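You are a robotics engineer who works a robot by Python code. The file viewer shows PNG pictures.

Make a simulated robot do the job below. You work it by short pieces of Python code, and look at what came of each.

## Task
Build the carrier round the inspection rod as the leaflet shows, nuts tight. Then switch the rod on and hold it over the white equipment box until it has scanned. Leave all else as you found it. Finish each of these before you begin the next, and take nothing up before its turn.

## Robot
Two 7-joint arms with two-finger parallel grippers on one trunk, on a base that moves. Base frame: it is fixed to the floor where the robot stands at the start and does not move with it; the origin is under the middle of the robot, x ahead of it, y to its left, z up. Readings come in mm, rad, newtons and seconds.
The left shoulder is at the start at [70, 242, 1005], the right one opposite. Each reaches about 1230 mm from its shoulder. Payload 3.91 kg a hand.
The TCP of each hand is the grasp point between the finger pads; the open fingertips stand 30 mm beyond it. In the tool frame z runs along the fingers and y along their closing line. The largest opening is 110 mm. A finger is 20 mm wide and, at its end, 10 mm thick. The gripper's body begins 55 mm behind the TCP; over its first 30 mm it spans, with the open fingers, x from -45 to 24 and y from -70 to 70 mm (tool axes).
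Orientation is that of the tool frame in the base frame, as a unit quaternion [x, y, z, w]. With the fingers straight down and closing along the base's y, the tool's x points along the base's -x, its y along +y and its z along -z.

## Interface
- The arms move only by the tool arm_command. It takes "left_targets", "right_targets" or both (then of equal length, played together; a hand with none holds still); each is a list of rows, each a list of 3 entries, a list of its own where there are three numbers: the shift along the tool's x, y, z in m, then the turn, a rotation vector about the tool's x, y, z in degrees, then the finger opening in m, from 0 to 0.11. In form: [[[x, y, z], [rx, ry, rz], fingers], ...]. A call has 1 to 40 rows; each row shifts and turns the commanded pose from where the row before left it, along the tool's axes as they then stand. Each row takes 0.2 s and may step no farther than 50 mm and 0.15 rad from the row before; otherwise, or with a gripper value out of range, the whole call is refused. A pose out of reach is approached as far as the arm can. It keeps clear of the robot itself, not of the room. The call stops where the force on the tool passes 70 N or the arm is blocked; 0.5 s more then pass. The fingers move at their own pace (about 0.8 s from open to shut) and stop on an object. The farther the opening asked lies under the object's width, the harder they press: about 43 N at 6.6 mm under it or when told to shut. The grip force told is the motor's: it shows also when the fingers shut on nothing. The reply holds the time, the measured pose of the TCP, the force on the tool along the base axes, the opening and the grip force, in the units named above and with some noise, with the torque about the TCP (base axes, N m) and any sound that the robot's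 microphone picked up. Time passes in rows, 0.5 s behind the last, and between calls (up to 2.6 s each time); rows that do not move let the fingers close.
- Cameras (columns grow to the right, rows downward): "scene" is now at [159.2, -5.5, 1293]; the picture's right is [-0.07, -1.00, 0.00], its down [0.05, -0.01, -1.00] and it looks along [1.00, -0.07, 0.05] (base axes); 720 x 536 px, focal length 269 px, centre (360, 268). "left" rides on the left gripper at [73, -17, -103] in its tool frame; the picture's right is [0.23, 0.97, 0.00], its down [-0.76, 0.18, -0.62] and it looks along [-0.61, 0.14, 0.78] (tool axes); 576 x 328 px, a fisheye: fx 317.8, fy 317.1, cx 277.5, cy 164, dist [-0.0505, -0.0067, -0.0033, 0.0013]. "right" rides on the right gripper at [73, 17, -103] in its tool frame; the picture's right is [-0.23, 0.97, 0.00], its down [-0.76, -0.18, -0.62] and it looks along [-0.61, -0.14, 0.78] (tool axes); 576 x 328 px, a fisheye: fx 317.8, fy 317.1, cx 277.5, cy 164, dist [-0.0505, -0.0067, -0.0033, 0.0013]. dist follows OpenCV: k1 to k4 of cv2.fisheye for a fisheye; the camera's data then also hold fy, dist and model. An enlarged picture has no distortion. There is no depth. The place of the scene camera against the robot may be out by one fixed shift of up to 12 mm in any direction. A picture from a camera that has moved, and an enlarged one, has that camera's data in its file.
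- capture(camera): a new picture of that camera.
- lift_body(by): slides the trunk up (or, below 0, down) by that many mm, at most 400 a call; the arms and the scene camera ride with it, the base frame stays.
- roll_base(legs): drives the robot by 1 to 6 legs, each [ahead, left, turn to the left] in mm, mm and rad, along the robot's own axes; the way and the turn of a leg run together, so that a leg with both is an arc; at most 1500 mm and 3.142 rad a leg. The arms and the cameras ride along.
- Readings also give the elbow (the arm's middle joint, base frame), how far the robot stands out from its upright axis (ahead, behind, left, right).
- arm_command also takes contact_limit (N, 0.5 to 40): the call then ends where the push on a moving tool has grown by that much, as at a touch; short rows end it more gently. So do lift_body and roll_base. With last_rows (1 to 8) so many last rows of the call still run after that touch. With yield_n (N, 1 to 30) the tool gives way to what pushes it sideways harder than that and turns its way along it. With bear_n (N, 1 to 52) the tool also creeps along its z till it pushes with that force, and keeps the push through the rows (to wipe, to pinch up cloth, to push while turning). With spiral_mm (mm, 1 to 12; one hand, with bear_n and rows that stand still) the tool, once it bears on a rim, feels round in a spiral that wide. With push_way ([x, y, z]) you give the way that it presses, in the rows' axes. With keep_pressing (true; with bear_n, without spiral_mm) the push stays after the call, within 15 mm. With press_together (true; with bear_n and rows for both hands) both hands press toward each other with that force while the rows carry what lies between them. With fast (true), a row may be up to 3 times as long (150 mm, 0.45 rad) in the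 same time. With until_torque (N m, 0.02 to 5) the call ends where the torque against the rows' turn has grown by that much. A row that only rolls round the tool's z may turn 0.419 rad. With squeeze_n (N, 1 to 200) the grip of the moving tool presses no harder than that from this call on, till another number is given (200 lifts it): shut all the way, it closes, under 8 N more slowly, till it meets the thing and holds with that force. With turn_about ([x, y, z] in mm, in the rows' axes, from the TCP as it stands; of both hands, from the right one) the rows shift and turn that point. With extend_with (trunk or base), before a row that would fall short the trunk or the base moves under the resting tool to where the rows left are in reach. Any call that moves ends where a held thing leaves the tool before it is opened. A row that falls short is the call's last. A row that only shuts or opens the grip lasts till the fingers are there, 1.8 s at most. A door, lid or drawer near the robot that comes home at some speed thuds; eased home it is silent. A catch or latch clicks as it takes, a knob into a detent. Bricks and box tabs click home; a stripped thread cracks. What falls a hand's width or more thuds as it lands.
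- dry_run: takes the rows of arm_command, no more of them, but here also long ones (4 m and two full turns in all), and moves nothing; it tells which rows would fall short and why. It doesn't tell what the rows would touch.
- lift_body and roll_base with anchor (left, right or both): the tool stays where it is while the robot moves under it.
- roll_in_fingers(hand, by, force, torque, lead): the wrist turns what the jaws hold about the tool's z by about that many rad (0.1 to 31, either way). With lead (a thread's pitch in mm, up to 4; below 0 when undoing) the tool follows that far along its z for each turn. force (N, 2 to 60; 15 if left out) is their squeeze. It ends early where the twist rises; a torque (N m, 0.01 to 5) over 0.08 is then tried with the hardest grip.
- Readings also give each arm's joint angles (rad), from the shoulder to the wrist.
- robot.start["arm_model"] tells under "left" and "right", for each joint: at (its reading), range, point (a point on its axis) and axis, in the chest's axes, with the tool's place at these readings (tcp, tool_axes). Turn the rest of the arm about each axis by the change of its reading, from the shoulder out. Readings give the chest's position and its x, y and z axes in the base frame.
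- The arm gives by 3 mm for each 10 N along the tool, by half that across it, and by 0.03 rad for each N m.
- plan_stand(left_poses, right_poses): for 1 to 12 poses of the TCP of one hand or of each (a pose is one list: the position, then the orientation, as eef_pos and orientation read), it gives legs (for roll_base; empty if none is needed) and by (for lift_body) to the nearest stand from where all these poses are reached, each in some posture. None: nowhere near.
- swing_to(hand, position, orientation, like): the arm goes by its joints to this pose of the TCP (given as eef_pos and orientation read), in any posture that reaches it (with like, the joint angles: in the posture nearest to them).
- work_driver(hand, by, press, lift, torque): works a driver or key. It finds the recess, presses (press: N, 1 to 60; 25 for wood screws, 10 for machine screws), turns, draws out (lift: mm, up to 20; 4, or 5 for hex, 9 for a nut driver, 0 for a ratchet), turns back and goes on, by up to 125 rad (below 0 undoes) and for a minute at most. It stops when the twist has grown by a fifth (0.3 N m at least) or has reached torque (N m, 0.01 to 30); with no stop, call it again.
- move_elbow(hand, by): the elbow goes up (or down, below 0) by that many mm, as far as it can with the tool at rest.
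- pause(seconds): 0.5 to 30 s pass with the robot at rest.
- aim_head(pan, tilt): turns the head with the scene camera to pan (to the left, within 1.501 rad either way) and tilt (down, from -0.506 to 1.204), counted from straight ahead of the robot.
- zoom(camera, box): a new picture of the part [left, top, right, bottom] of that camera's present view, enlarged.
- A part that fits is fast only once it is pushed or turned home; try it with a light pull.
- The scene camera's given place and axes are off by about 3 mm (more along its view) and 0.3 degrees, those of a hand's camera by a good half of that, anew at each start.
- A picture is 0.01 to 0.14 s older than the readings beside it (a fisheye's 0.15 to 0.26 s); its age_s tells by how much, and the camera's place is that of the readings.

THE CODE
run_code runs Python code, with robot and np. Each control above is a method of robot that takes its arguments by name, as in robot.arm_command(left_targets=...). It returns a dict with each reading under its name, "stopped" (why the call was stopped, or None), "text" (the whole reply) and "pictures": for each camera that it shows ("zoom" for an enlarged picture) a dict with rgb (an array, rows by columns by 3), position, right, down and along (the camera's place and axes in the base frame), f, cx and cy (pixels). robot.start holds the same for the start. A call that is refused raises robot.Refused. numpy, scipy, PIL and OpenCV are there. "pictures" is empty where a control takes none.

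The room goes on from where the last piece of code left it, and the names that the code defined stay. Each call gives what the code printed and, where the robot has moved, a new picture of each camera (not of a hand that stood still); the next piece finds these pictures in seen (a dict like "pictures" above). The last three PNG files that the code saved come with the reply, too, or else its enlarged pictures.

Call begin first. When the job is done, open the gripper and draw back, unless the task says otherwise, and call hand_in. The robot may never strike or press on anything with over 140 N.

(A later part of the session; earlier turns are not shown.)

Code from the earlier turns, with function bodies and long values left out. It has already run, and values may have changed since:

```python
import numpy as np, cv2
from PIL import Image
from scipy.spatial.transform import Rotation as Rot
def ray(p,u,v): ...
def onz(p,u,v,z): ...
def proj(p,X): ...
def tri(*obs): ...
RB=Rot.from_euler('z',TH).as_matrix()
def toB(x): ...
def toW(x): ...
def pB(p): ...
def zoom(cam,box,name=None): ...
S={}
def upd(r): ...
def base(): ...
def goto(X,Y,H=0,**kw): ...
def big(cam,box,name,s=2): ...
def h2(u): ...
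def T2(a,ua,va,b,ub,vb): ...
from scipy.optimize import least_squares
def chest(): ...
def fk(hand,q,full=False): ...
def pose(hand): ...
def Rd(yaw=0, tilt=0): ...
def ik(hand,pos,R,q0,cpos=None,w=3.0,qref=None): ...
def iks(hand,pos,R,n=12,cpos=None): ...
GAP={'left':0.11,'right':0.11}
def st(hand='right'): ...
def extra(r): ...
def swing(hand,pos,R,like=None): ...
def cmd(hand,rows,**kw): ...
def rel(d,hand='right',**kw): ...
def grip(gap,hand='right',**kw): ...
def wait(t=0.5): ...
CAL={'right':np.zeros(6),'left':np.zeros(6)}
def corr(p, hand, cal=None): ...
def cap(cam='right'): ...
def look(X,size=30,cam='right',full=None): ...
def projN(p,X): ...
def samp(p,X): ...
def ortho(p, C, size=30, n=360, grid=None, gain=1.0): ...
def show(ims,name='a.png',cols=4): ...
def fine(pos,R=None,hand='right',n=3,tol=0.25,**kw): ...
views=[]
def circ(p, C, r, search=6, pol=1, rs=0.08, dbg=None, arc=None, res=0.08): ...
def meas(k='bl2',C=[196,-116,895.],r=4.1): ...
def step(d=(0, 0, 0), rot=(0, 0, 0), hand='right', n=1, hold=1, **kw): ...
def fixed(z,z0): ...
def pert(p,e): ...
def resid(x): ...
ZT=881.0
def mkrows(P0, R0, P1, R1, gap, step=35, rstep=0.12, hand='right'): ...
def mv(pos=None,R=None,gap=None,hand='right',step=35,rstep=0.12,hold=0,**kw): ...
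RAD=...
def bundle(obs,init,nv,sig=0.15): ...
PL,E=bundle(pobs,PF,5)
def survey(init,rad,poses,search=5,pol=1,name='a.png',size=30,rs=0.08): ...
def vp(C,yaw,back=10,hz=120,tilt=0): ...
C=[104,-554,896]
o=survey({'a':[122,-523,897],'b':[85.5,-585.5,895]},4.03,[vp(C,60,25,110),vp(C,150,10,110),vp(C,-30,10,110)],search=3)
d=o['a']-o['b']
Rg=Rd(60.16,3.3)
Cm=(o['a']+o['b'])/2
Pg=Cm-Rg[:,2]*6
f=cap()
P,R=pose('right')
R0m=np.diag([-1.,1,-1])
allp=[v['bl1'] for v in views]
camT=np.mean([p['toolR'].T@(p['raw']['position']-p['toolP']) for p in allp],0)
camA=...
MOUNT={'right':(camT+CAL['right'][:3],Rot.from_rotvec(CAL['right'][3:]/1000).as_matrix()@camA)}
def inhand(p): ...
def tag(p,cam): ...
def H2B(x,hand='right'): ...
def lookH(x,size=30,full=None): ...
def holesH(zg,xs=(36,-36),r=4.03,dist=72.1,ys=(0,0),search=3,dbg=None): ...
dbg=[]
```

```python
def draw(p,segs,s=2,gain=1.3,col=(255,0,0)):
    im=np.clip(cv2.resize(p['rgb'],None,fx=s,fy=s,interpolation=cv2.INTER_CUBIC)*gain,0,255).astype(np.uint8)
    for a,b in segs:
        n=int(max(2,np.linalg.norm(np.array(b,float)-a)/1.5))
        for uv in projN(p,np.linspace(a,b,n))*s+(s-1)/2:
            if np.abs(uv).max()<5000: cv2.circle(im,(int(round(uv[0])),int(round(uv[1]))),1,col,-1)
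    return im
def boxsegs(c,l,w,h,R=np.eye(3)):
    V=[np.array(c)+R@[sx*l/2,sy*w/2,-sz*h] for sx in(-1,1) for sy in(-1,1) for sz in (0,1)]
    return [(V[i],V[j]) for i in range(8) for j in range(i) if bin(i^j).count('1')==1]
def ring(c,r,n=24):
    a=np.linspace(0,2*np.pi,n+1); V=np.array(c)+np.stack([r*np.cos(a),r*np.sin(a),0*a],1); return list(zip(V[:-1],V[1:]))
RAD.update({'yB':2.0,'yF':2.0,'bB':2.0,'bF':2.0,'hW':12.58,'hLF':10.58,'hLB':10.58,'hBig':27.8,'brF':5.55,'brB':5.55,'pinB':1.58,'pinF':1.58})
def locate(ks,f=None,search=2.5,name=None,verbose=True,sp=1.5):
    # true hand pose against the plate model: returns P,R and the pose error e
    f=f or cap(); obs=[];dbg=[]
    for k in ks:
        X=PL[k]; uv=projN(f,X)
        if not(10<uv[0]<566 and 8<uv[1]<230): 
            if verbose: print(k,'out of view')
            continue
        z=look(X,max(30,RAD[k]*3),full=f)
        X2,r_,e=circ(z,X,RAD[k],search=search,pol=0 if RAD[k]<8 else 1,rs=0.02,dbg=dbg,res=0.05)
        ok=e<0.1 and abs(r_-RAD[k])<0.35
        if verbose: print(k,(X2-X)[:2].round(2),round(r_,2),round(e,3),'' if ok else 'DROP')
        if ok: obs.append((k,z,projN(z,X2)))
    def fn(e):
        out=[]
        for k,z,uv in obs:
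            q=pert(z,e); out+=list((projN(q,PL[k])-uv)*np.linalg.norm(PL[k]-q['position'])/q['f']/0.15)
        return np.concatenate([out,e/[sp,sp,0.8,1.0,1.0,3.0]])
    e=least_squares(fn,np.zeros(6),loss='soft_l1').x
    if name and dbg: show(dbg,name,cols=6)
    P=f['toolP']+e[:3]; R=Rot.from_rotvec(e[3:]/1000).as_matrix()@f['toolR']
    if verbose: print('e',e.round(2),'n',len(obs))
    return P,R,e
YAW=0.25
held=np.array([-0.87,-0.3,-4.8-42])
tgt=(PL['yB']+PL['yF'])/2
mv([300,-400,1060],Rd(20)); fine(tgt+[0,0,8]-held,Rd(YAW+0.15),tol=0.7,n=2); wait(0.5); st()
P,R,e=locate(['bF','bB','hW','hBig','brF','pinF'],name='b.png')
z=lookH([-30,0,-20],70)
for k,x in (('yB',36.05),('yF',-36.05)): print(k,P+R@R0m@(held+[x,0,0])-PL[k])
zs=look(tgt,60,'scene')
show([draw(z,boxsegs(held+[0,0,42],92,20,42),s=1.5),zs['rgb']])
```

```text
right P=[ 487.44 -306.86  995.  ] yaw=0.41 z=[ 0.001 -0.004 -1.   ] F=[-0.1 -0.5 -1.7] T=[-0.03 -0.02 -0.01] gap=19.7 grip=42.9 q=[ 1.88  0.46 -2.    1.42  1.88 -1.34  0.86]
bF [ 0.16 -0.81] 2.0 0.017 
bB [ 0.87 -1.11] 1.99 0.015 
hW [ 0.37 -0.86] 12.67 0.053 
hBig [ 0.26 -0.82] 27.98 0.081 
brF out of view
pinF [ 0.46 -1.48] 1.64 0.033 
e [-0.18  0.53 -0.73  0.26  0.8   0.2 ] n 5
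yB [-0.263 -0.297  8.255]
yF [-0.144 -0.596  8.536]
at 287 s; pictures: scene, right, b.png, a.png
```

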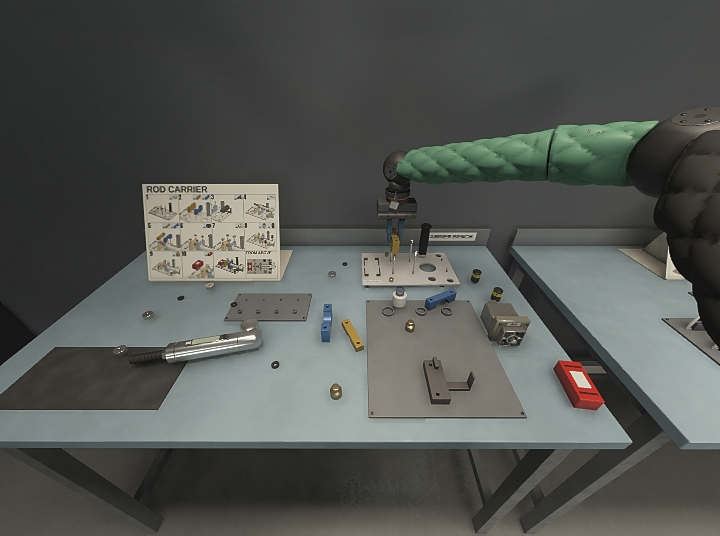

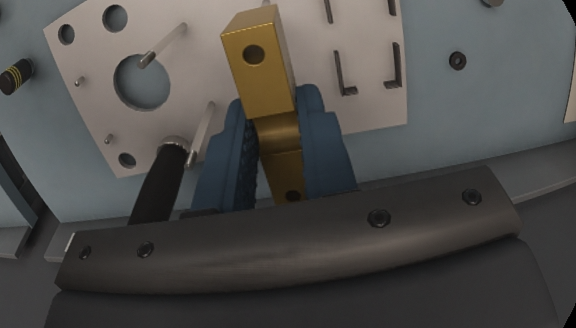

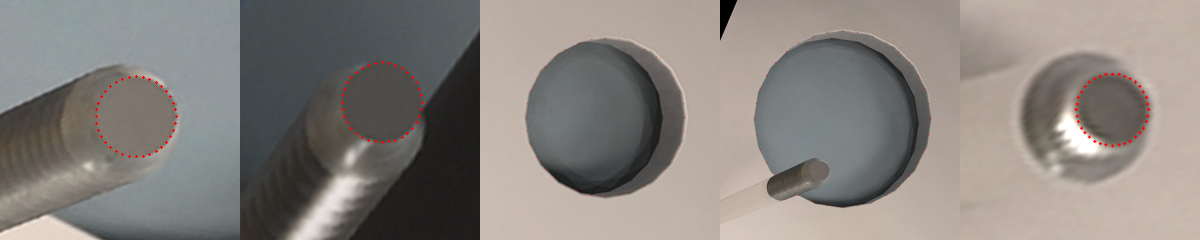

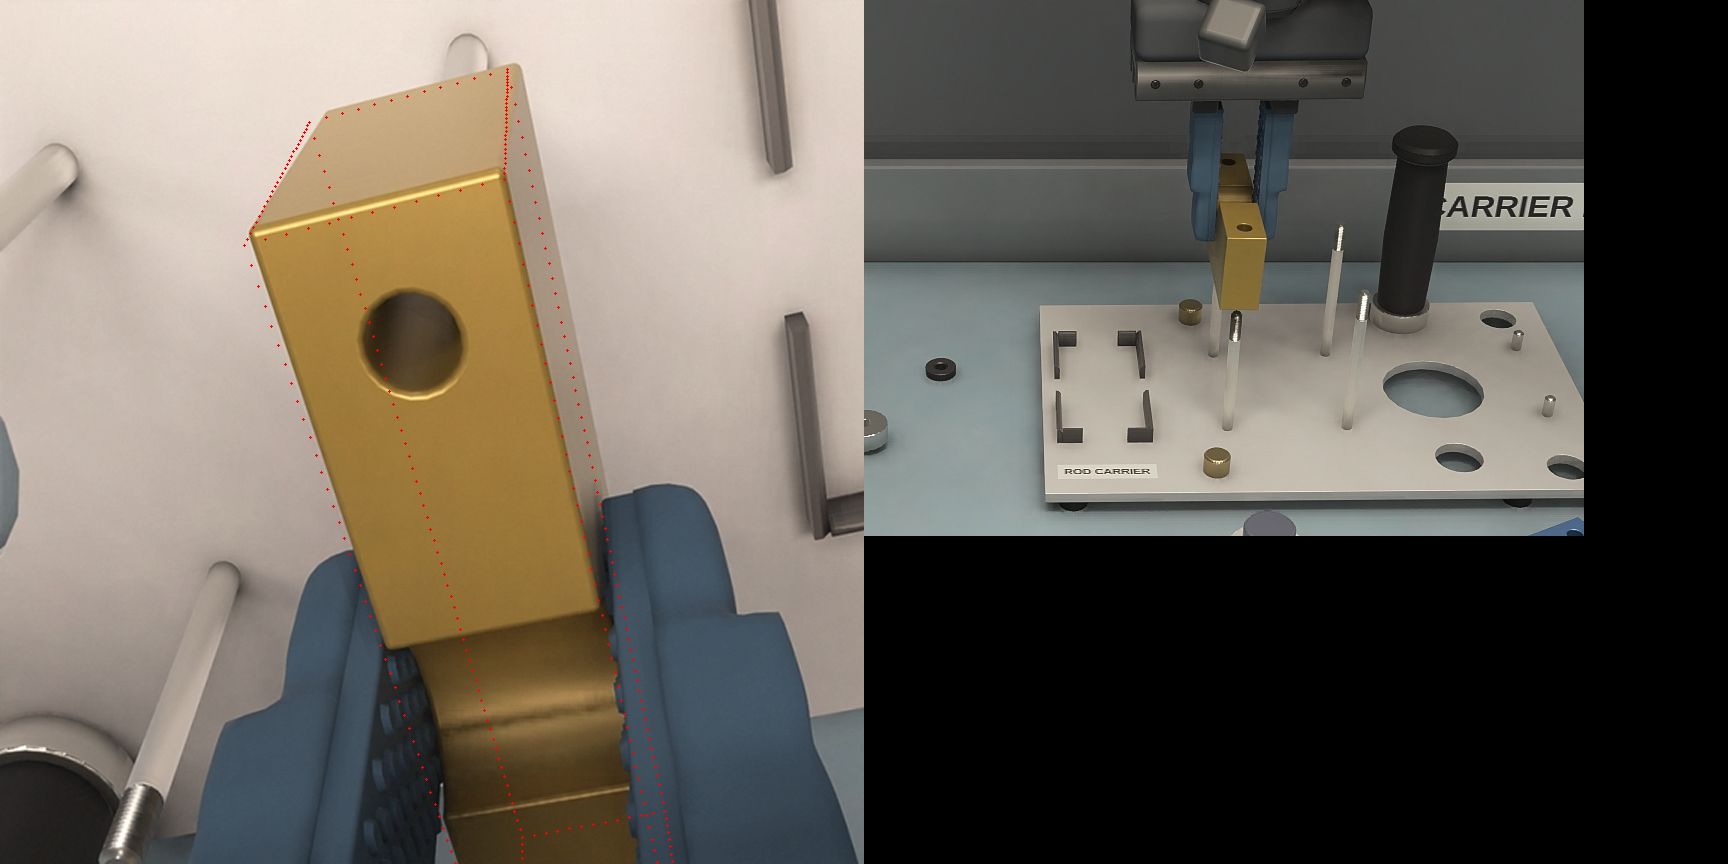

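```python
r=step((0,0,-20),n=20,hold=0,contact_limit=4); st()
if not r['stopped']:
    r=step((0,0,-66),n=33,hold=0,contact_limit=5); st()
wait(0.5); st()
zs=look(tgt-[0,0,30],60,'scene'); Image.fromarray(zs['rgb']).save('a.png')
print('bottom z',H2B(held))
```

```text
>> stopped in row 12 (right hand): the force on the tool changed by as much as was asked; the commanded pose now lies on the row's line, as far along as the tool got
right P=[ 485.78 -309.93  985.8 ] yaw=0.41 z=[ 0.001 -0.004 -1.   ] F=[-0.1  1.5 -1.5] T=[ 0.09 -0.05  0.04] gap=19.7 grip=43.3 q=[ 1.87  0.47 -1.99  1.43  1.87 -1.34  0.86]
right P=[ 486.03 -309.79  985.8 ] yaw=0.41 z=[ 0.001 -0.004 -1.   ] F=[ 0.1 -0.1 -1.9] T=[-0.03 -0.02 -0.01] gap=19.7 grip=42.9 q=[ 1.87  0.47 -1.99  1.43  1.87 -1.34  0.86]
bottom z [ 485.198 -310.302  939.001]
at 290 s; pictures: scene, right, a.png
```

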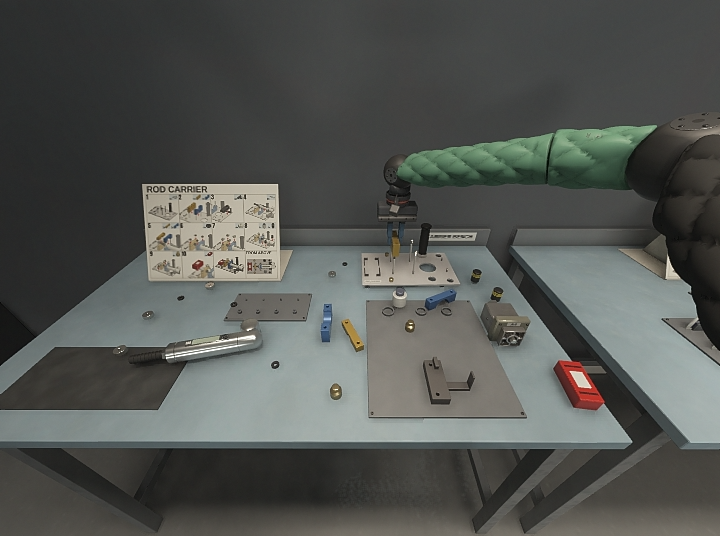

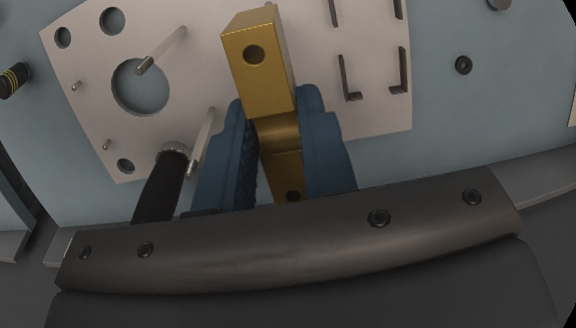

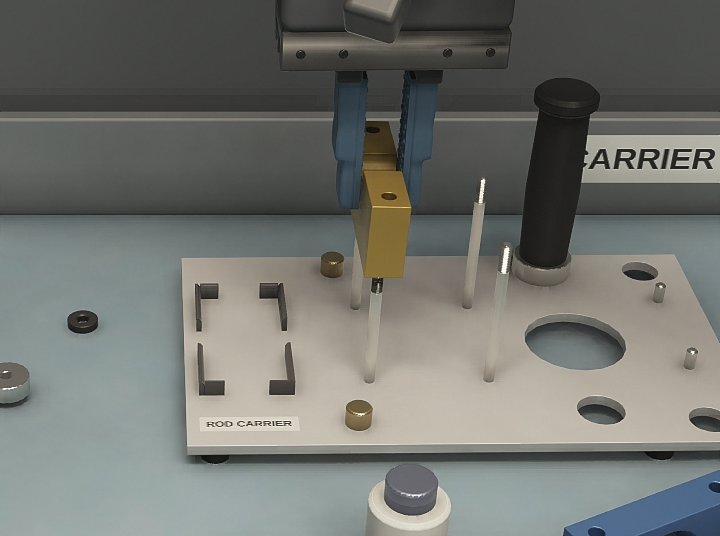

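```python
def servo(heldpt,target,ks,R=None,tol=0.5,n=8,gain=0.8,ztol=1.5,verbose=True):
    for i in range(n):
        wait(0.5); P,Rm,e=locate(ks,verbose=False)
        err=target-(P+Rm@R0m@heldpt)
        rot=np.zeros(3) if R is None else np.degrees(Rot.from_matrix(R@Rm.T).as_rotvec())
        if verbose: print('err',err.round(2),'rot',rot.round(2),'e',e[:3].round(2))
        if np.hypot(*err[:2])<tol and abs(err[2])<ztol and np.abs(rot).max()<0.45: return True
        rot[np.abs(rot)<0.3]=0
        if i<n-1:
            r=step(err*gain,rot)
            if r['stopped']: return False
    return False
step((0,0,3))
held=np.array([-0.87,0.1,-46.8])
KS=['bF','bB','hW','hBig','pinF']
print(servo(held,tgt+[0,0,2],KS,Rd(0.4))); st()
```

```text
err [ 1.87  1.87 -0.39] rot [ 0.32 -0.1  -0.03] e [ 1.07  1.43 -0.24]
err [-0.32 -0.33 -1.68] rot [-0.18 -0.2  -0.04] e [ 0.23  1.28 -0.55]
err [-0.74 -0.18  0.63] rot [-0.1  -0.2  -0.02] e [-0.52 -0.05  0.64]
err [0.05 0.84 0.9 ] rot [-0.1  -0.24 -0.05] e [ 0.78  1.18 -0.03]
err [-0.1  -0.12 -0.16] rot [-0.14 -0.2  -0.02] e [ 2.19  1.14 -0.07]
True
right P=[ 485.46 -307.67  988.1 ] yaw=0.41 z=[-0.003  0.    -1.   ] F=[ 0.3 -0.2 -1.7] T=[-0.   -0.01  0.  ] gap=19.7 grip=42.7 q=[ 1.87  0.47 -1.98  1.42  1.88 -1.34  0.86]
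at 296 s; pictures: scene, 672_zoom.png, 673_zoom.png, 674_zoom.png
```

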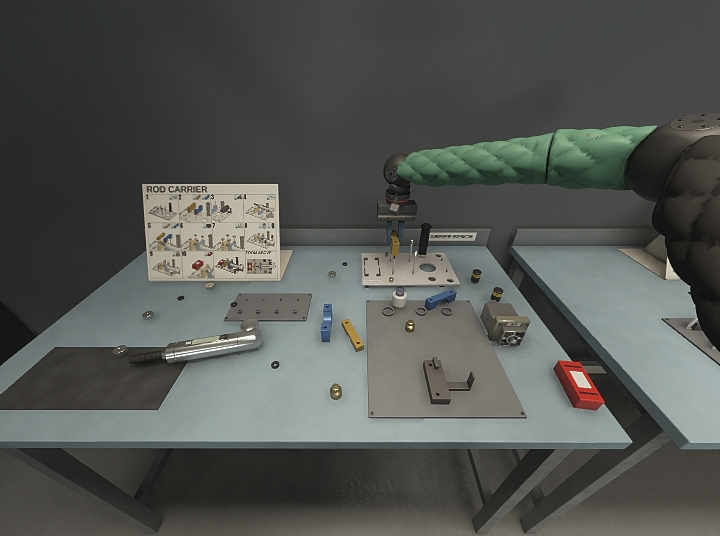

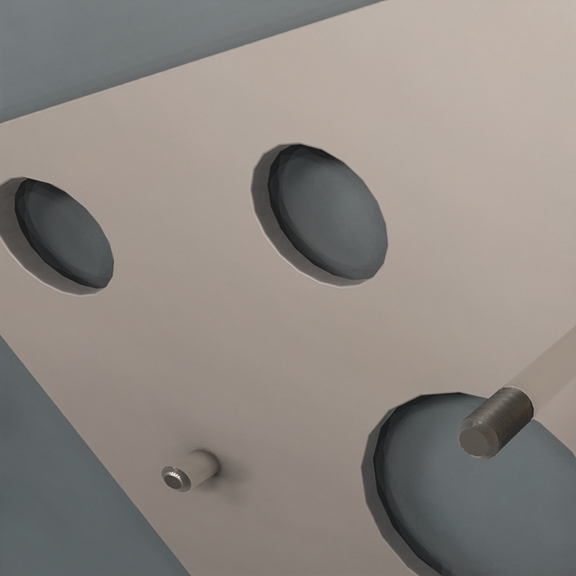

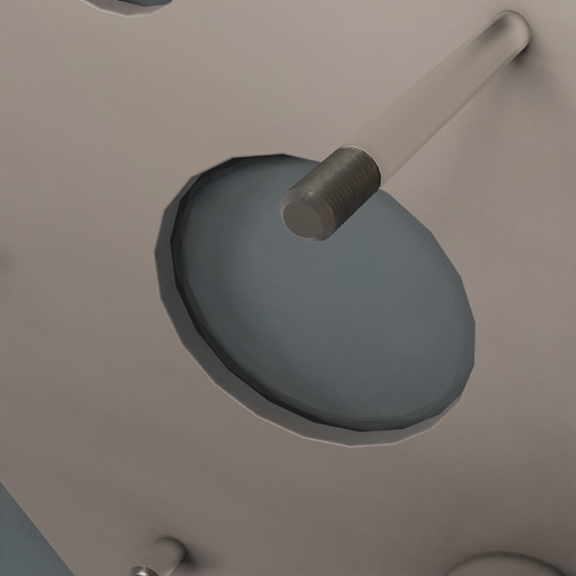

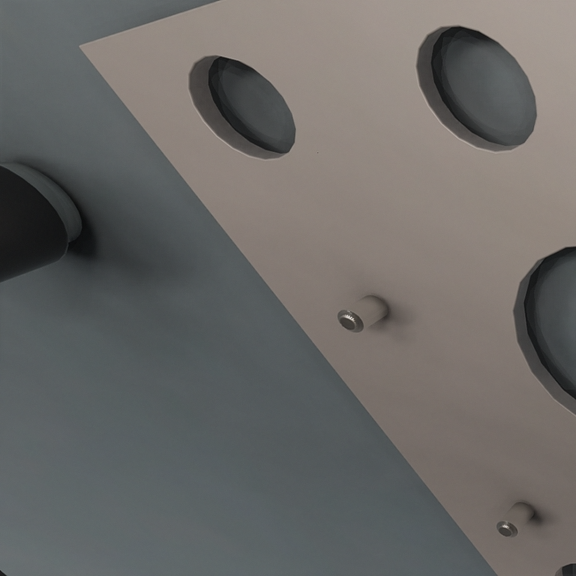

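```python
r=step((0,0,-8),n=4,hold=0,contact_limit=5); st(); print(H2B(held))
if not r['stopped']:
    r=step((0,0,-72),n=24,hold=0,contact_limit=6); st()
wait(0.5); st()
zs=look(tgt-[0,0,30],60,'scene'); Image.fromarray(zs['rgb']).save('a.png')
print('bottom z',H2B(held))
```

```text
>> stopped in row 4 (right hand): the force on the tool changed by as much as was asked; the commanded pose now lies on the row's line, as far along as the tool got
right P=[ 487.7  -307.03  982.3 ] yaw=0.41 z=[-0.004  0.002 -1.   ] F=[-1.2 -0.7 -2.9] T=[-0.01  0.04  0.04] gap=19.7 grip=42.5 q=[ 1.86  0.47 -1.98  1.42  1.87 -1.34  0.86]
[ 486.644 -306.847  935.504]
right P=[ 487.7  -307.03  982.3 ] yaw=0.41 z=[-0.003  0.    -1.   ] F=[-0.9 -0.6 -2.4] T=[0.   0.05 0.01] gap=19.7 grip=43.0 q=[ 1.86  0.47 -1.98  1.42  1.87 -1.34  0.86]
bottom z [ 486.701 -306.921  935.503]
at 298 s; pictures: scene, right, a.png
```

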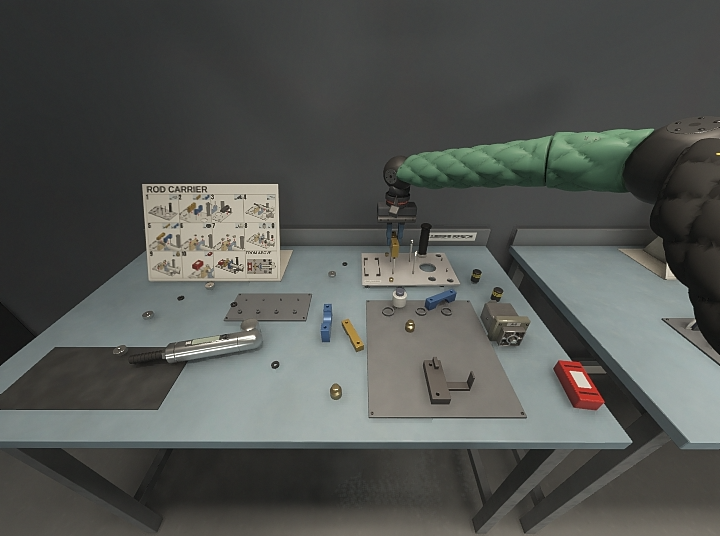

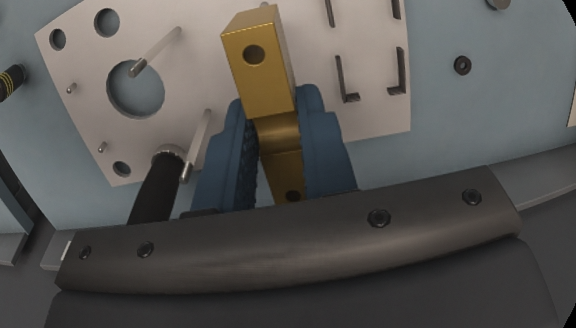

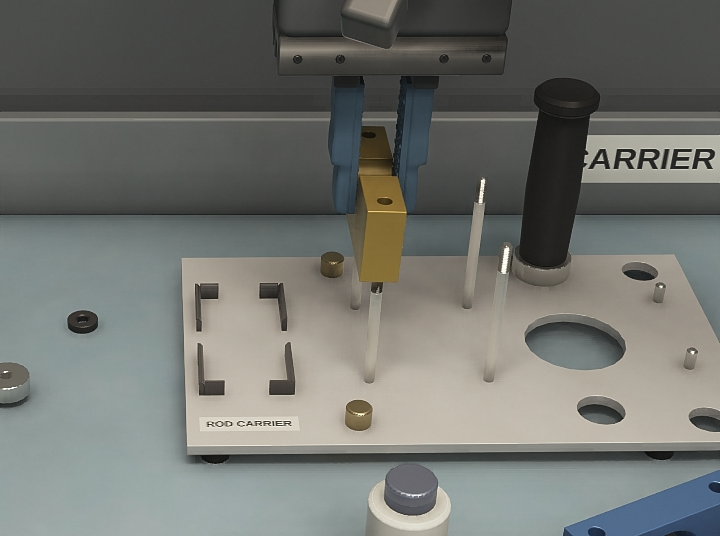

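```python
def force(t=0.5,hand='right'):
    wait(t); return RB.T@np.array(S[hand+'_ft_force'])
def slide(heldpt,zend,F0,dz=8,lim=8,n=25,k=0.25):
    stuck=0
    for i in range(n):
        F=force()-F0; z=H2B(heldpt)[2]
        print('  z',round(z,1),H2B(heldpt)[:2].round(1),'F',F.round(1))
        if z<zend+1.5 and (F[2]>1.0 or stuck): return True
        if z<zend-3 or stuck>=4: return False
        lat=np.array([F[0],F[1],0])*k if np.hypot(F[0],F[1])>1.0 else np.zeros(3)
        d=min(dz,z-zend+3)
        if np.any(lat): step(np.clip(lat,-1.5,1.5),hold=0)
        r=upd(robot.arm_command(right_targets=[[[float(x) for x in pose('right')[1].T@np.array([0,0,-d/4/1000])],[0,0,0],GAP['right']]]*4,contact_limit=lim))
        stuck=stuck+1 if (r['stopped'] and z-H2B(heldpt)[2]<1.5) else (1 if r['stopped'] and H2B(heldpt)[2]<zend+1.5 else 0)
    return False
F0=np.array([0.1,-0.2,-1.8])
print(slide(held,865.5,F0)); st()
zs=look(tgt-[0,0,30],60,'scene'); Image.fromarray(zs['rgb']).save('a.png')
```

```text
z 935.6 [ 486.7 -306.9] F [-2.   0.6 -0.2]
  z 929.1 [ 486.3 -307.4] F [ 0.1 -1.2 -0.1]
  z 919.2 [ 483.6 -307.5] F [-1.1 -2.7 -0.3]
  z 910.3 [ 485.  -307.8] F [0.5 1.1 0.7]
  z 902.8 [ 485.  -307.4] F [-0.3  0.2  0. ]
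  z 894.8 [ 484.5 -306.7] F [-0.4 -0.4 -0.8]
  z 888.2 [ 486.1 -306.7] F [ 0.2 -1.4  0.4]
  z 878.6 [ 485.  -307.5] F [0.9 3.  0.9]
  z 872.6 [ 485.5 -307. ] F [0.4 1.4 0.2]
  z 866.4 [ 485.2 -307.4] F [ 0.5 -1.6  5.8]
True
right P=[ 486.17 -307.34  913.2 ] yaw=0.41 z=[-0.002 -0.004 -1.   ] F=[ 0.6 -1.8  4. ] T=[-0.22 -0.05  0.06] gap=19.7 grip=43.1 q=[ 1.78  0.46 -2.    1.42  1.81 -1.27  0.87]
at 316 s; pictures: scene, right, a.png
```

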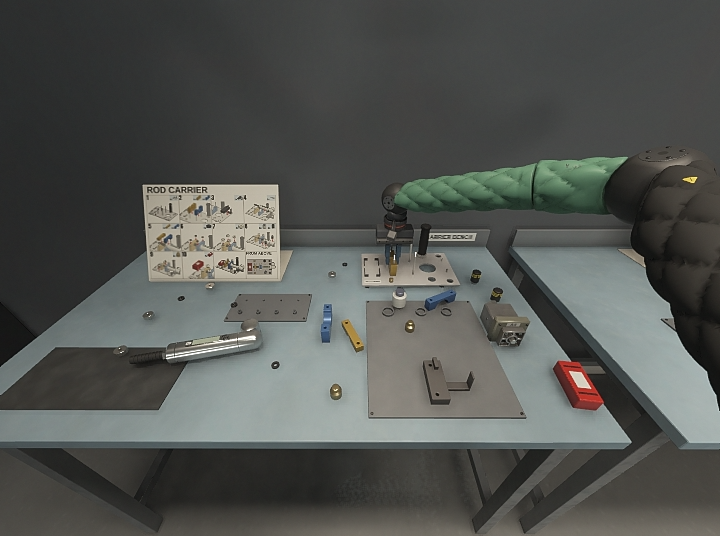

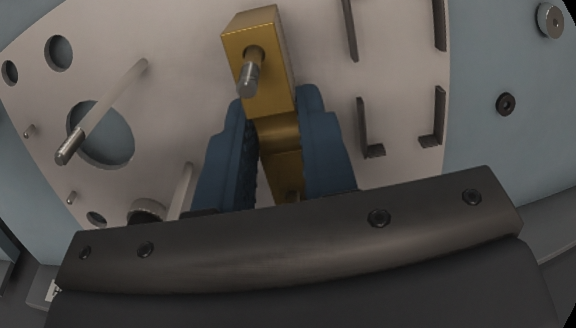

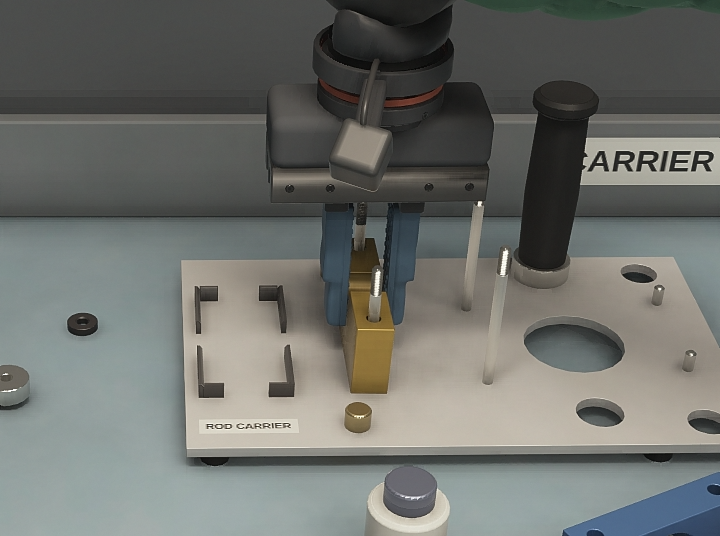

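```python
grip(36); mv([None,None,1030],step=20)
A=np.array([268.44,-115.2,893.45]);B=np.array([196.32,-115.93,893.48]); Cm=(A+B)/2; Rg=Rd(0.58)
mv(Cm+[0,0,130],Rg); fine(Cm+[0,0,42],Rg,tol=0.8,n=2); wait(0.5); st()
hh=holesH(-42)
Image.fromarray(lookH([0,0,-40],130)['rgb']).save('a.png')
```

```text
right P=[ 231.05 -115.17  935.5 ] yaw=0.41 z=[-0.004 -0.001 -1.   ] F=[-0.5 -0.5  0. ] T=[0.   0.01 0.  ] gap=35.8 grip=0.0 q=[ 1.89  0.32 -1.98  1.92  1.77 -1.19  1.5 ]
[ 36.86  -0.75 -42.  ] 3.96 0.046
[-35.28  -0.93 -42.  ] 4.03 0.046
level fit [array([ 36.8  ,  -0.742, -41.918]), array([-35.3  ,  -0.916, -41.918])]
at 325 s; pictures: scene, right, a.png
```

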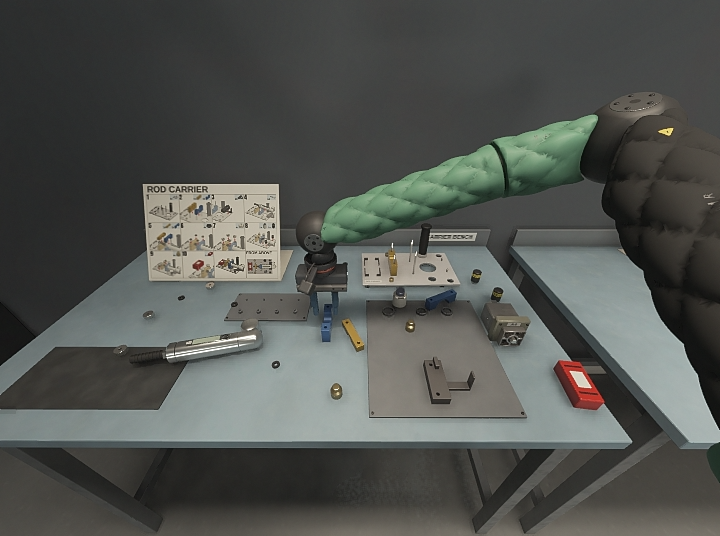

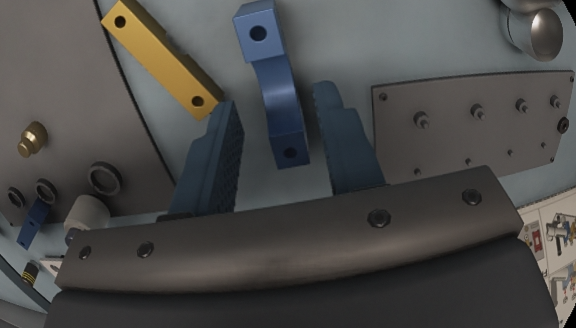

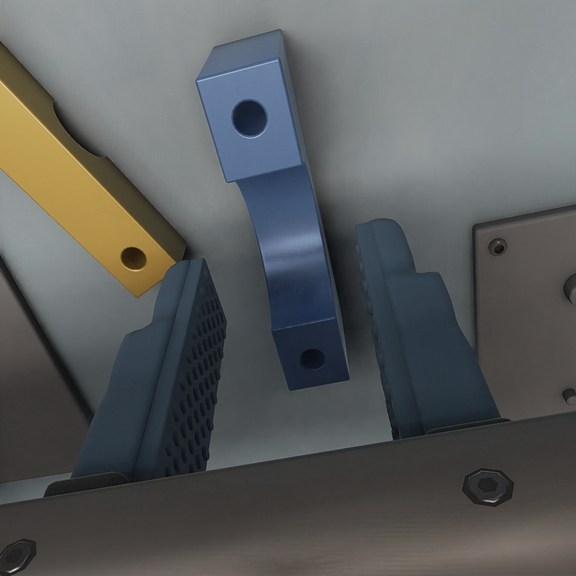

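```python
grip(32)
r=mv([Cm[0],Cm[1],ZT+7],Rg,step=10,contact_limit=6); st(); wait(0.5)
X,r_,e=circ(lookH([-36,0,5]),np.array([-36,0,893.45-pose('right')[0][2]]),4.03,search=3); print(X,r_,e)
if abs(X[1])>0.8: step((0,X[1],0))
grip(0); st(); wait(0.5); zg=893.45-pose('right')[0][2]
step((0,0,6),n=3); mv([None,None,1040],step=25); wait(0.5); st()
z=lookH([-25,0,-10],75)
X,r_,e=circ(lookH([-36,0,zg]),np.array([-36,0,zg]),4.03,search=3); print(X,r_,e)
c=X+[36.05,0,0]
Image.fromarray(draw(z,boxsegs(c,94,20,42),s=1.5)).save('a.png')
```

```text
right P=[ 233.78 -115.81  887.3 ] yaw=0.48 z=[ 0.004 -0.002 -1.   ] F=[ 0.8 -0.2 -0.6] T=[-0.    0.02  0.02] gap=32.0 grip=0.1 q=[ 1.84  0.3  -2.02  1.91  1.7  -1.15  1.52]
[-37.585   0.007   5.95 ] 4.020362502944352 0.03041380360151691
right P=[ 234.04 -114.84  887.8 ] yaw=0.48 z=[ 0.004 -0.002 -1.   ] F=[0.2 1.2 0.1] T=[0.02 0.01 0.01] gap=19.4 grip=43.1 q=[ 1.84  0.3  -2.02  1.91  1.7  -1.15  1.52]
right P=[ 233.84 -114.06 1040.5 ] yaw=0.48 z=[ 0.004 -0.002 -1.   ] F=[ 0.  -0.7 -1.2] T=[-0.03  0.01  0.01] gap=19.4 grip=42.7 q=[ 1.99  0.34 -1.89  1.91  1.89 -1.29  1.45]
[-37.863  -0.071   5.65 ] 3.8752364507259434 0.02682964997477373
at 332 s; pictures: scene, right, a.png
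```

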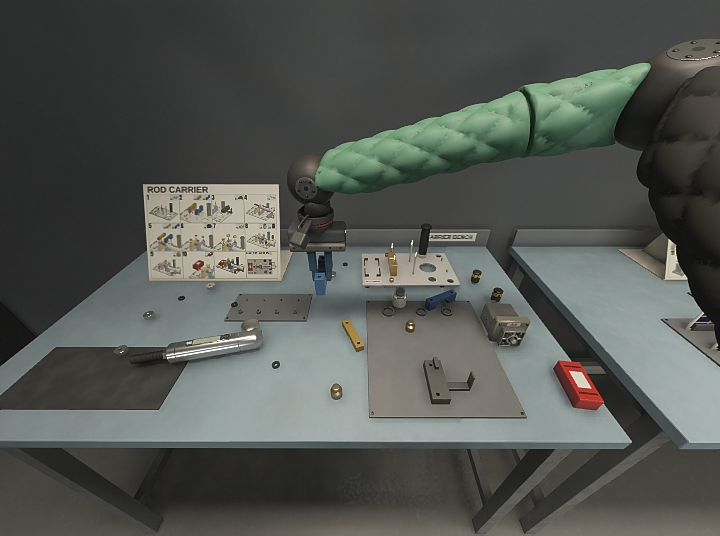

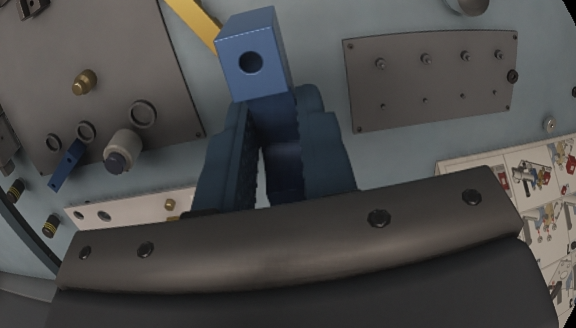

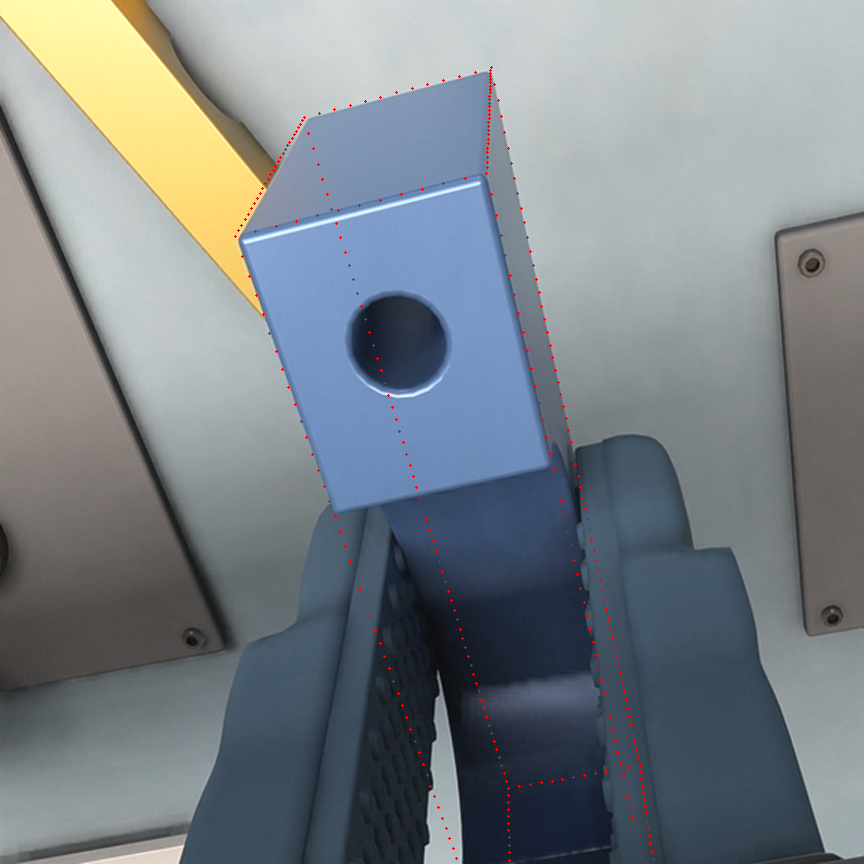

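```python
held=np.array([-1.7,0.05,-36.6]); tgt=(PL['bB']+PL['bF'])/2
mv([440,-360,1045],Rd(0.4)); mv(tgt+[0,0,15]-held,Rd(0.4),step=20); wait(0.5)
KS=['yF','yB','hW','hBig','pinF','pinB','hLF']
locate(KS,name='b.png')
ok=servo(held,tgt+[0,0,2.5],KS,Rd(0.4)); st()
zs=look(tgt,60,'scene'); Image.fromarray(zs['rgb']).save('a.png')
```

```text
yF out of view
yB [-0.01 -0.7 ] 2.05 0.064 
hW out of view
hBig [-0.2  -0.62] 27.9 0.12 DROP
pinF [ 0.14 -0.91] 1.56 0.048 
pinB [-0.02 -0.71] 1.63 0.02 
hLF out of view
e [ 0.01  0.76 -0.08  0.01 -0.17 -0.81] n 3
err [ -3.34  -0.52 -14.25] rot [-0.31 -0.19  0.44] e [ 0.02  0.63 -0.46]
err [-0.52 -0.32 -2.44] rot [ 0.37 -0.29 -0.  ] e [1.46 1.1  0.72]
err [-0.84  0.04  0.07] rot [-0.19 -0.4  -0.07] e [ 0.54  2.08 -0.59]
err [0.23 0.34 0.4 ] rot [-0.14  0.1  -0.05] e [ 0.49  0.21 -0.1 ]
right P=[ 487.78 -372.31  989.9 ] yaw=0.41 z=[ 0.002  0.001 -1.   ] F=[ 0.2 -0.1 -1.7] T=[0.05 0.03 0.  ] gap=19.4 grip=43.1 q=[ 1.87  0.56 -1.98  1.45  1.85 -1.35  0.8 ]
at 340 s; pictures: scene, right, b.png, a.png
```

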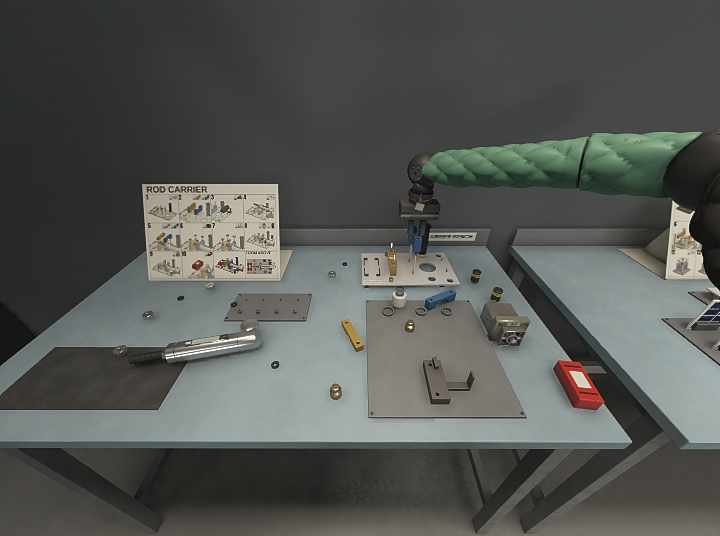

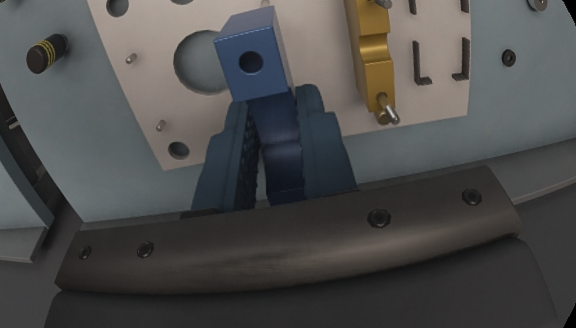

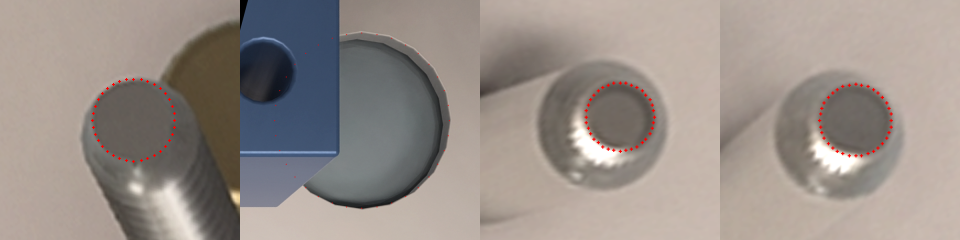

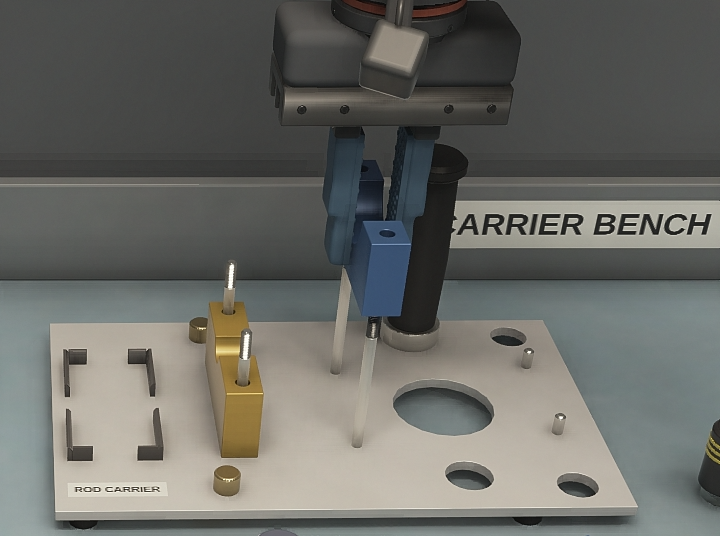

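```python
F0=(force(1.0)+force(1.0))/2; print(F0)
r=step((0,0,-8),n=4,hold=0,contact_limit=5); print(H2B(held))
if H2B(held)[2]<948.5: print(slide(held,865.5,F0))
st()
zs=look(tgt-[0,0,30],60,'scene'); Image.fromarray(zs['rgb']).save('a.png')
```

```text
[-0.474 -0.027 -1.45 ]
[ 484.418 -373.627  944.497]
  z 944.9 [ 484.5 -373.7] F [ 0.3 -0.7 -0.2]
  z 935.6 [ 484.8 -373.2] F [ 2.4 -0.6  0.4]
  z 928.3 [ 486.8 -371.1] F [ 0.  -0.6 -0.1]
  z 920.7 [ 484.3 -373. ] F [3.9 1.6 0.1]
  z 911.4 [ 485.6 -372.2] F [ 0.3 -0.6 -1. ]
  z 903.9 [ 486.5 -372.2] F [-0.7  0.8 -0.8]
  z 900.4 [ 487.9 -371.8] F [-3.6  0.2 -0.8]
  z 893.2 [ 486.8 -371.2] F [ 0.7  0.1 -1.3]
  z 886.1 [ 486.  -371.9] F [0.6 0.6 0.2]
  z 878.4 [ 486.8 -371.6] F [-0.3 -0.7  0.2]
  z 871.2 [ 486.1 -371.1] F [ 1.2 -2.2 -0.8]
  z 864.8 [ 486.7 -371.9] F [-0.8  0.4  7. ]
True
right P=[ 488.3  -371.93  901.4 ] yaw=0.41 z=[ 0.002  0.001 -1.   ] F=[-1.3  0.3  5.6] T=[-0.05 -0.13 -0.01] gap=19.4 grip=43.3 q=[ 1.76  0.55 -1.99  1.44  1.77 -1.27  0.81]
at 365 s; pictures: scene, right, a.png
```

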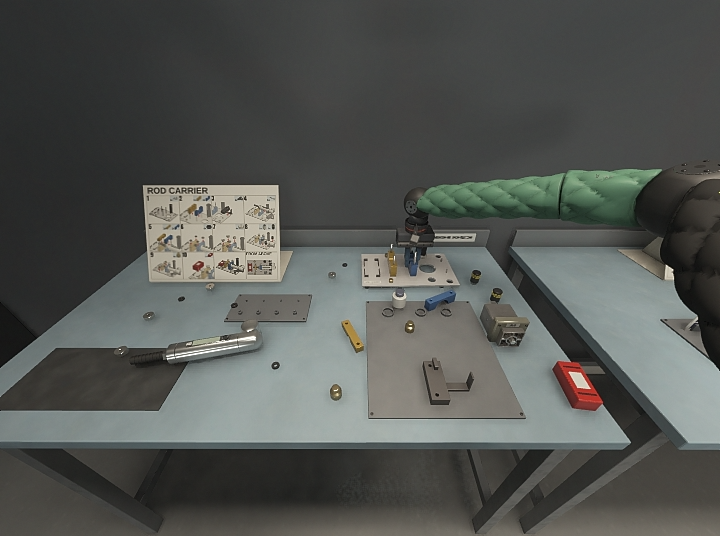

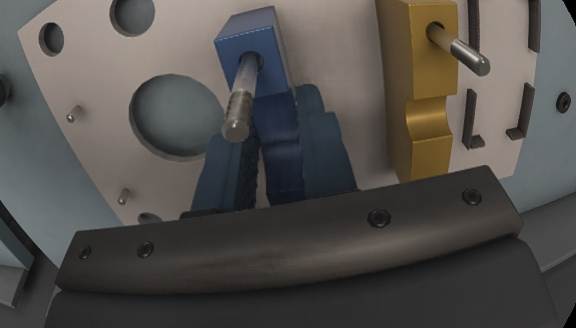

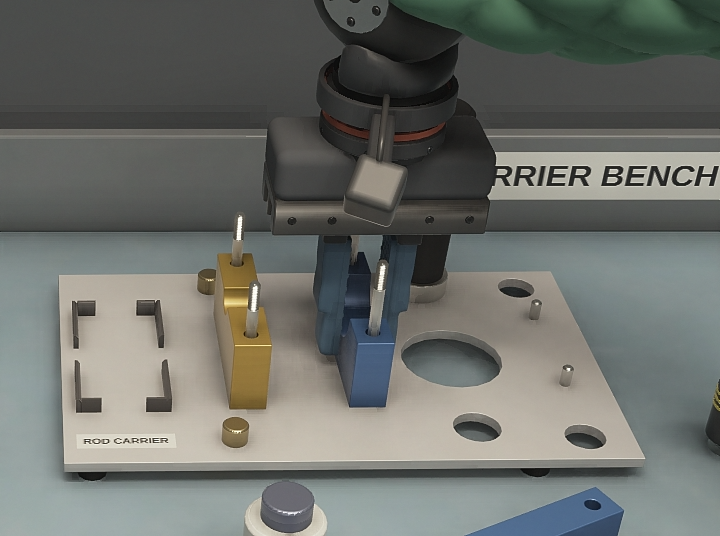

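```python
grip(34); mv([None,None,1040],step=20)
mv([70,-350,1030],Rd(0),gap=110)
C=[70,-350,875]
o=survey({'a':[103,-351,876],'b':[37,-351,876]},4.0,[vp(C,0,25,110),vp(C,90,10,110),vp(C,-70,10,110)],search=6,rs=0.15,name='b.png')
show([ortho(f,[70,-375,876],150,500,grid=10,gain=1.5) for f in survey.fulls]); st()
```

```text
0 a [ 101.49 -351.2   876.  ] 3.76 0.027 
0 b [  35.01 -350.56  876.  ] 3.93 0.029 
1 a [ 102.46 -350.84  876.  ] 3.7 0.074 
1 b [  35.91 -350.38  876.  ] 3.87 0.035 
2 a [ 102.37 -352.04  876.  ] 3.84 0.024 
2 b [  35.57 -351.33  876.  ] 3.87 0.029 
rms 0.008238697056238219
a [ 102.02 -351.25  876.56]
b [  35.6  -350.66  876.27]
right P=[  66.22 -339.66  985.2 ] yaw=-70.20 z=[ 0.    -0.008 -1.   ] F=[-0.3  0.4  0.5] T=[ 0.01 -0.01  0.02] gap=110.0 grip=0.1 q=[ 2.06  0.81 -2.04  2.46  1.7  -1.26  2.77]
at 382 s; pictures: scene, right, b.png, a.png
```

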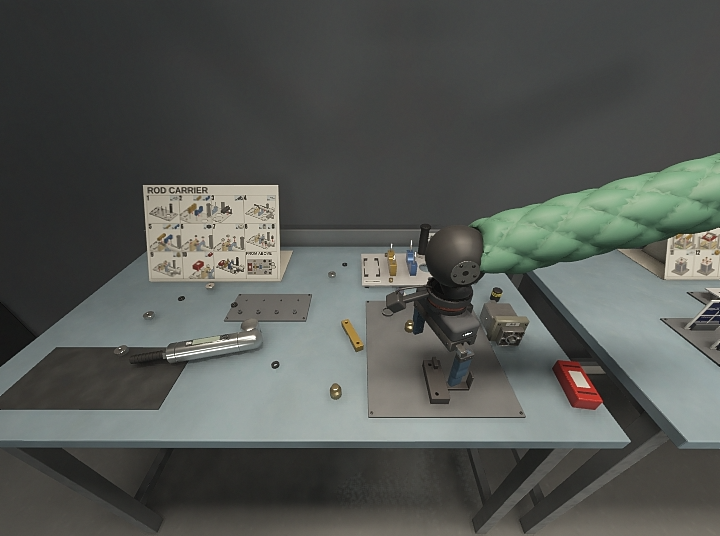

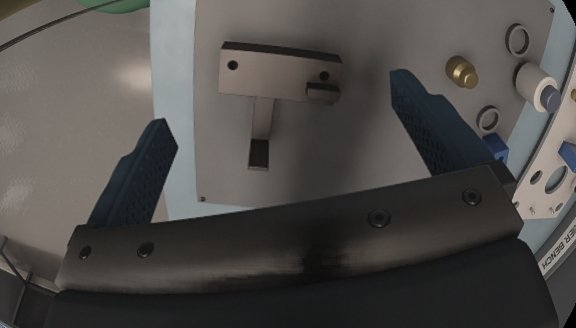

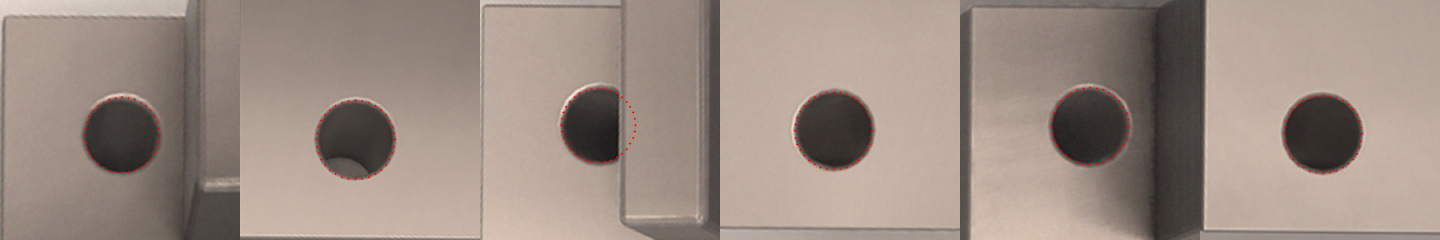

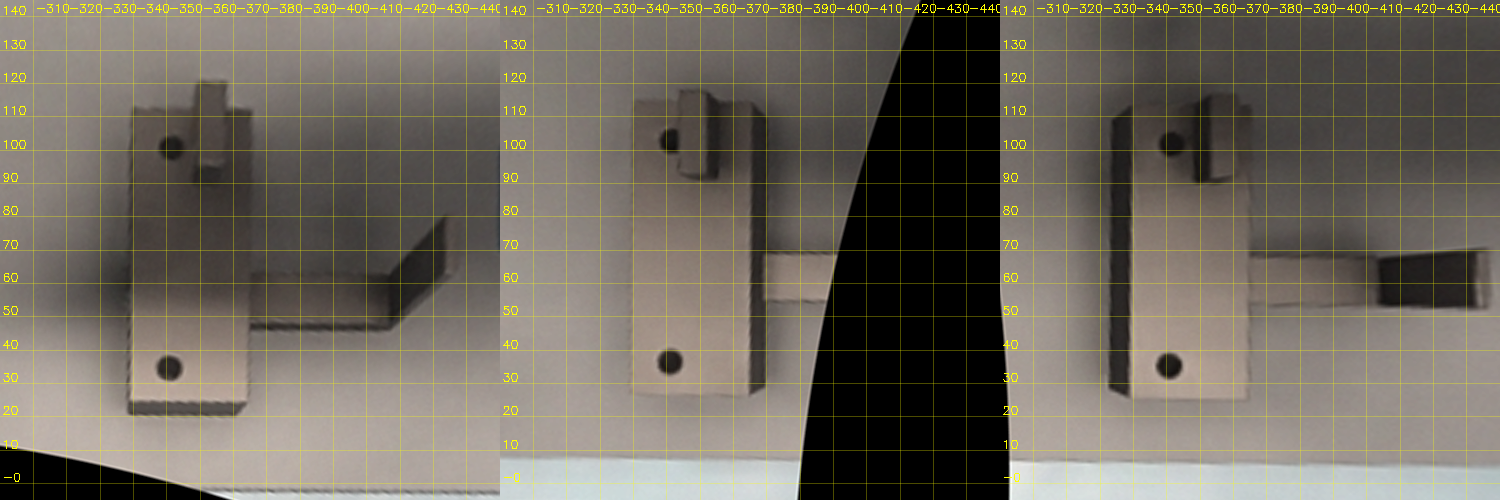

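```python
Rg=Rd(-0.5); G=np.array([61,-356.9,895.])
mv(G+[0,0,70],Rg,gap=52); fine(G+[0,0,35],Rg,tol=0.8,n=1)
r=mv(G,Rg,step=8,contact_limit=5); wait(0.5); st()
zg=876.4-pose('right')[0][2]
hh=holesH(zg,xs=(41,-25.4),ys=(6,6),r=3.85,dist=66.1)
yc=(hh[0][1]+hh[1][1])/2-6.2
if abs(yc)>0.8: step((0,yc,0))
grip(0); st(); step((0,0,6),n=3); mv([None,None,1000],step=25); wait(0.5); st()
dbg=[]; hh=holesH(zg,xs=(41,-25.4),ys=(6,6),r=3.85,dist=66.1,dbg=dbg)
show([lookH([0,0,-20],110)['rgb'],np.vstack(dbg)])
```

```text
right P=[  62.04 -356.66  896.7 ] yaw=-0.57 z=[ 0.006  0.002 -1.   ] F=[-0.8 -0.4  0.2] T=[ 0.03 -0.03  0.01] gap=52.1 grip=0.0 q=[ 1.89  0.84 -2.11  2.46  1.46 -1.22  1.6 ]
[ 40.16   5.63 -20.3 ] 3.76 0.033
[-26.39   5.49 -20.3 ] 3.87 0.035
level fit [array([ 39.414,   5.701, -19.467]), array([-26.686,   5.566, -19.467])]
right P=[  62.5  -356.47  896.6 ] yaw=-0.41 z=[-0.006  0.001 -1.   ] F=[ 0.6 -1.8  0.8] T=[-0.02 -0.19 -0.03] gap=35.2 grip=43.0 q=[ 1.88  0.84 -2.1   2.46  1.47 -1.22  1.59]
right P=[  62.96 -359.39  997.4 ] yaw=-0.41 z=[-0.006  0.001 -1.   ] F=[-0.1  0.4 -1.7] T=[ 0.02 -0.01 -0.02] gap=35.2 grip=42.4 q=[ 2.03  0.88 -1.98  2.47  1.72 -1.32  1.52]
[ 40.4    5.72 -20.3 ] 3.79 0.053
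[-26.78   6.18 -20.3 ] 3.91 0.073
level fit [array([ 38.61 ,   5.893, -18.305]), array([-27.489,   6.346, -18.305])]
at 393 s; pictures: scene, right, a.png
```

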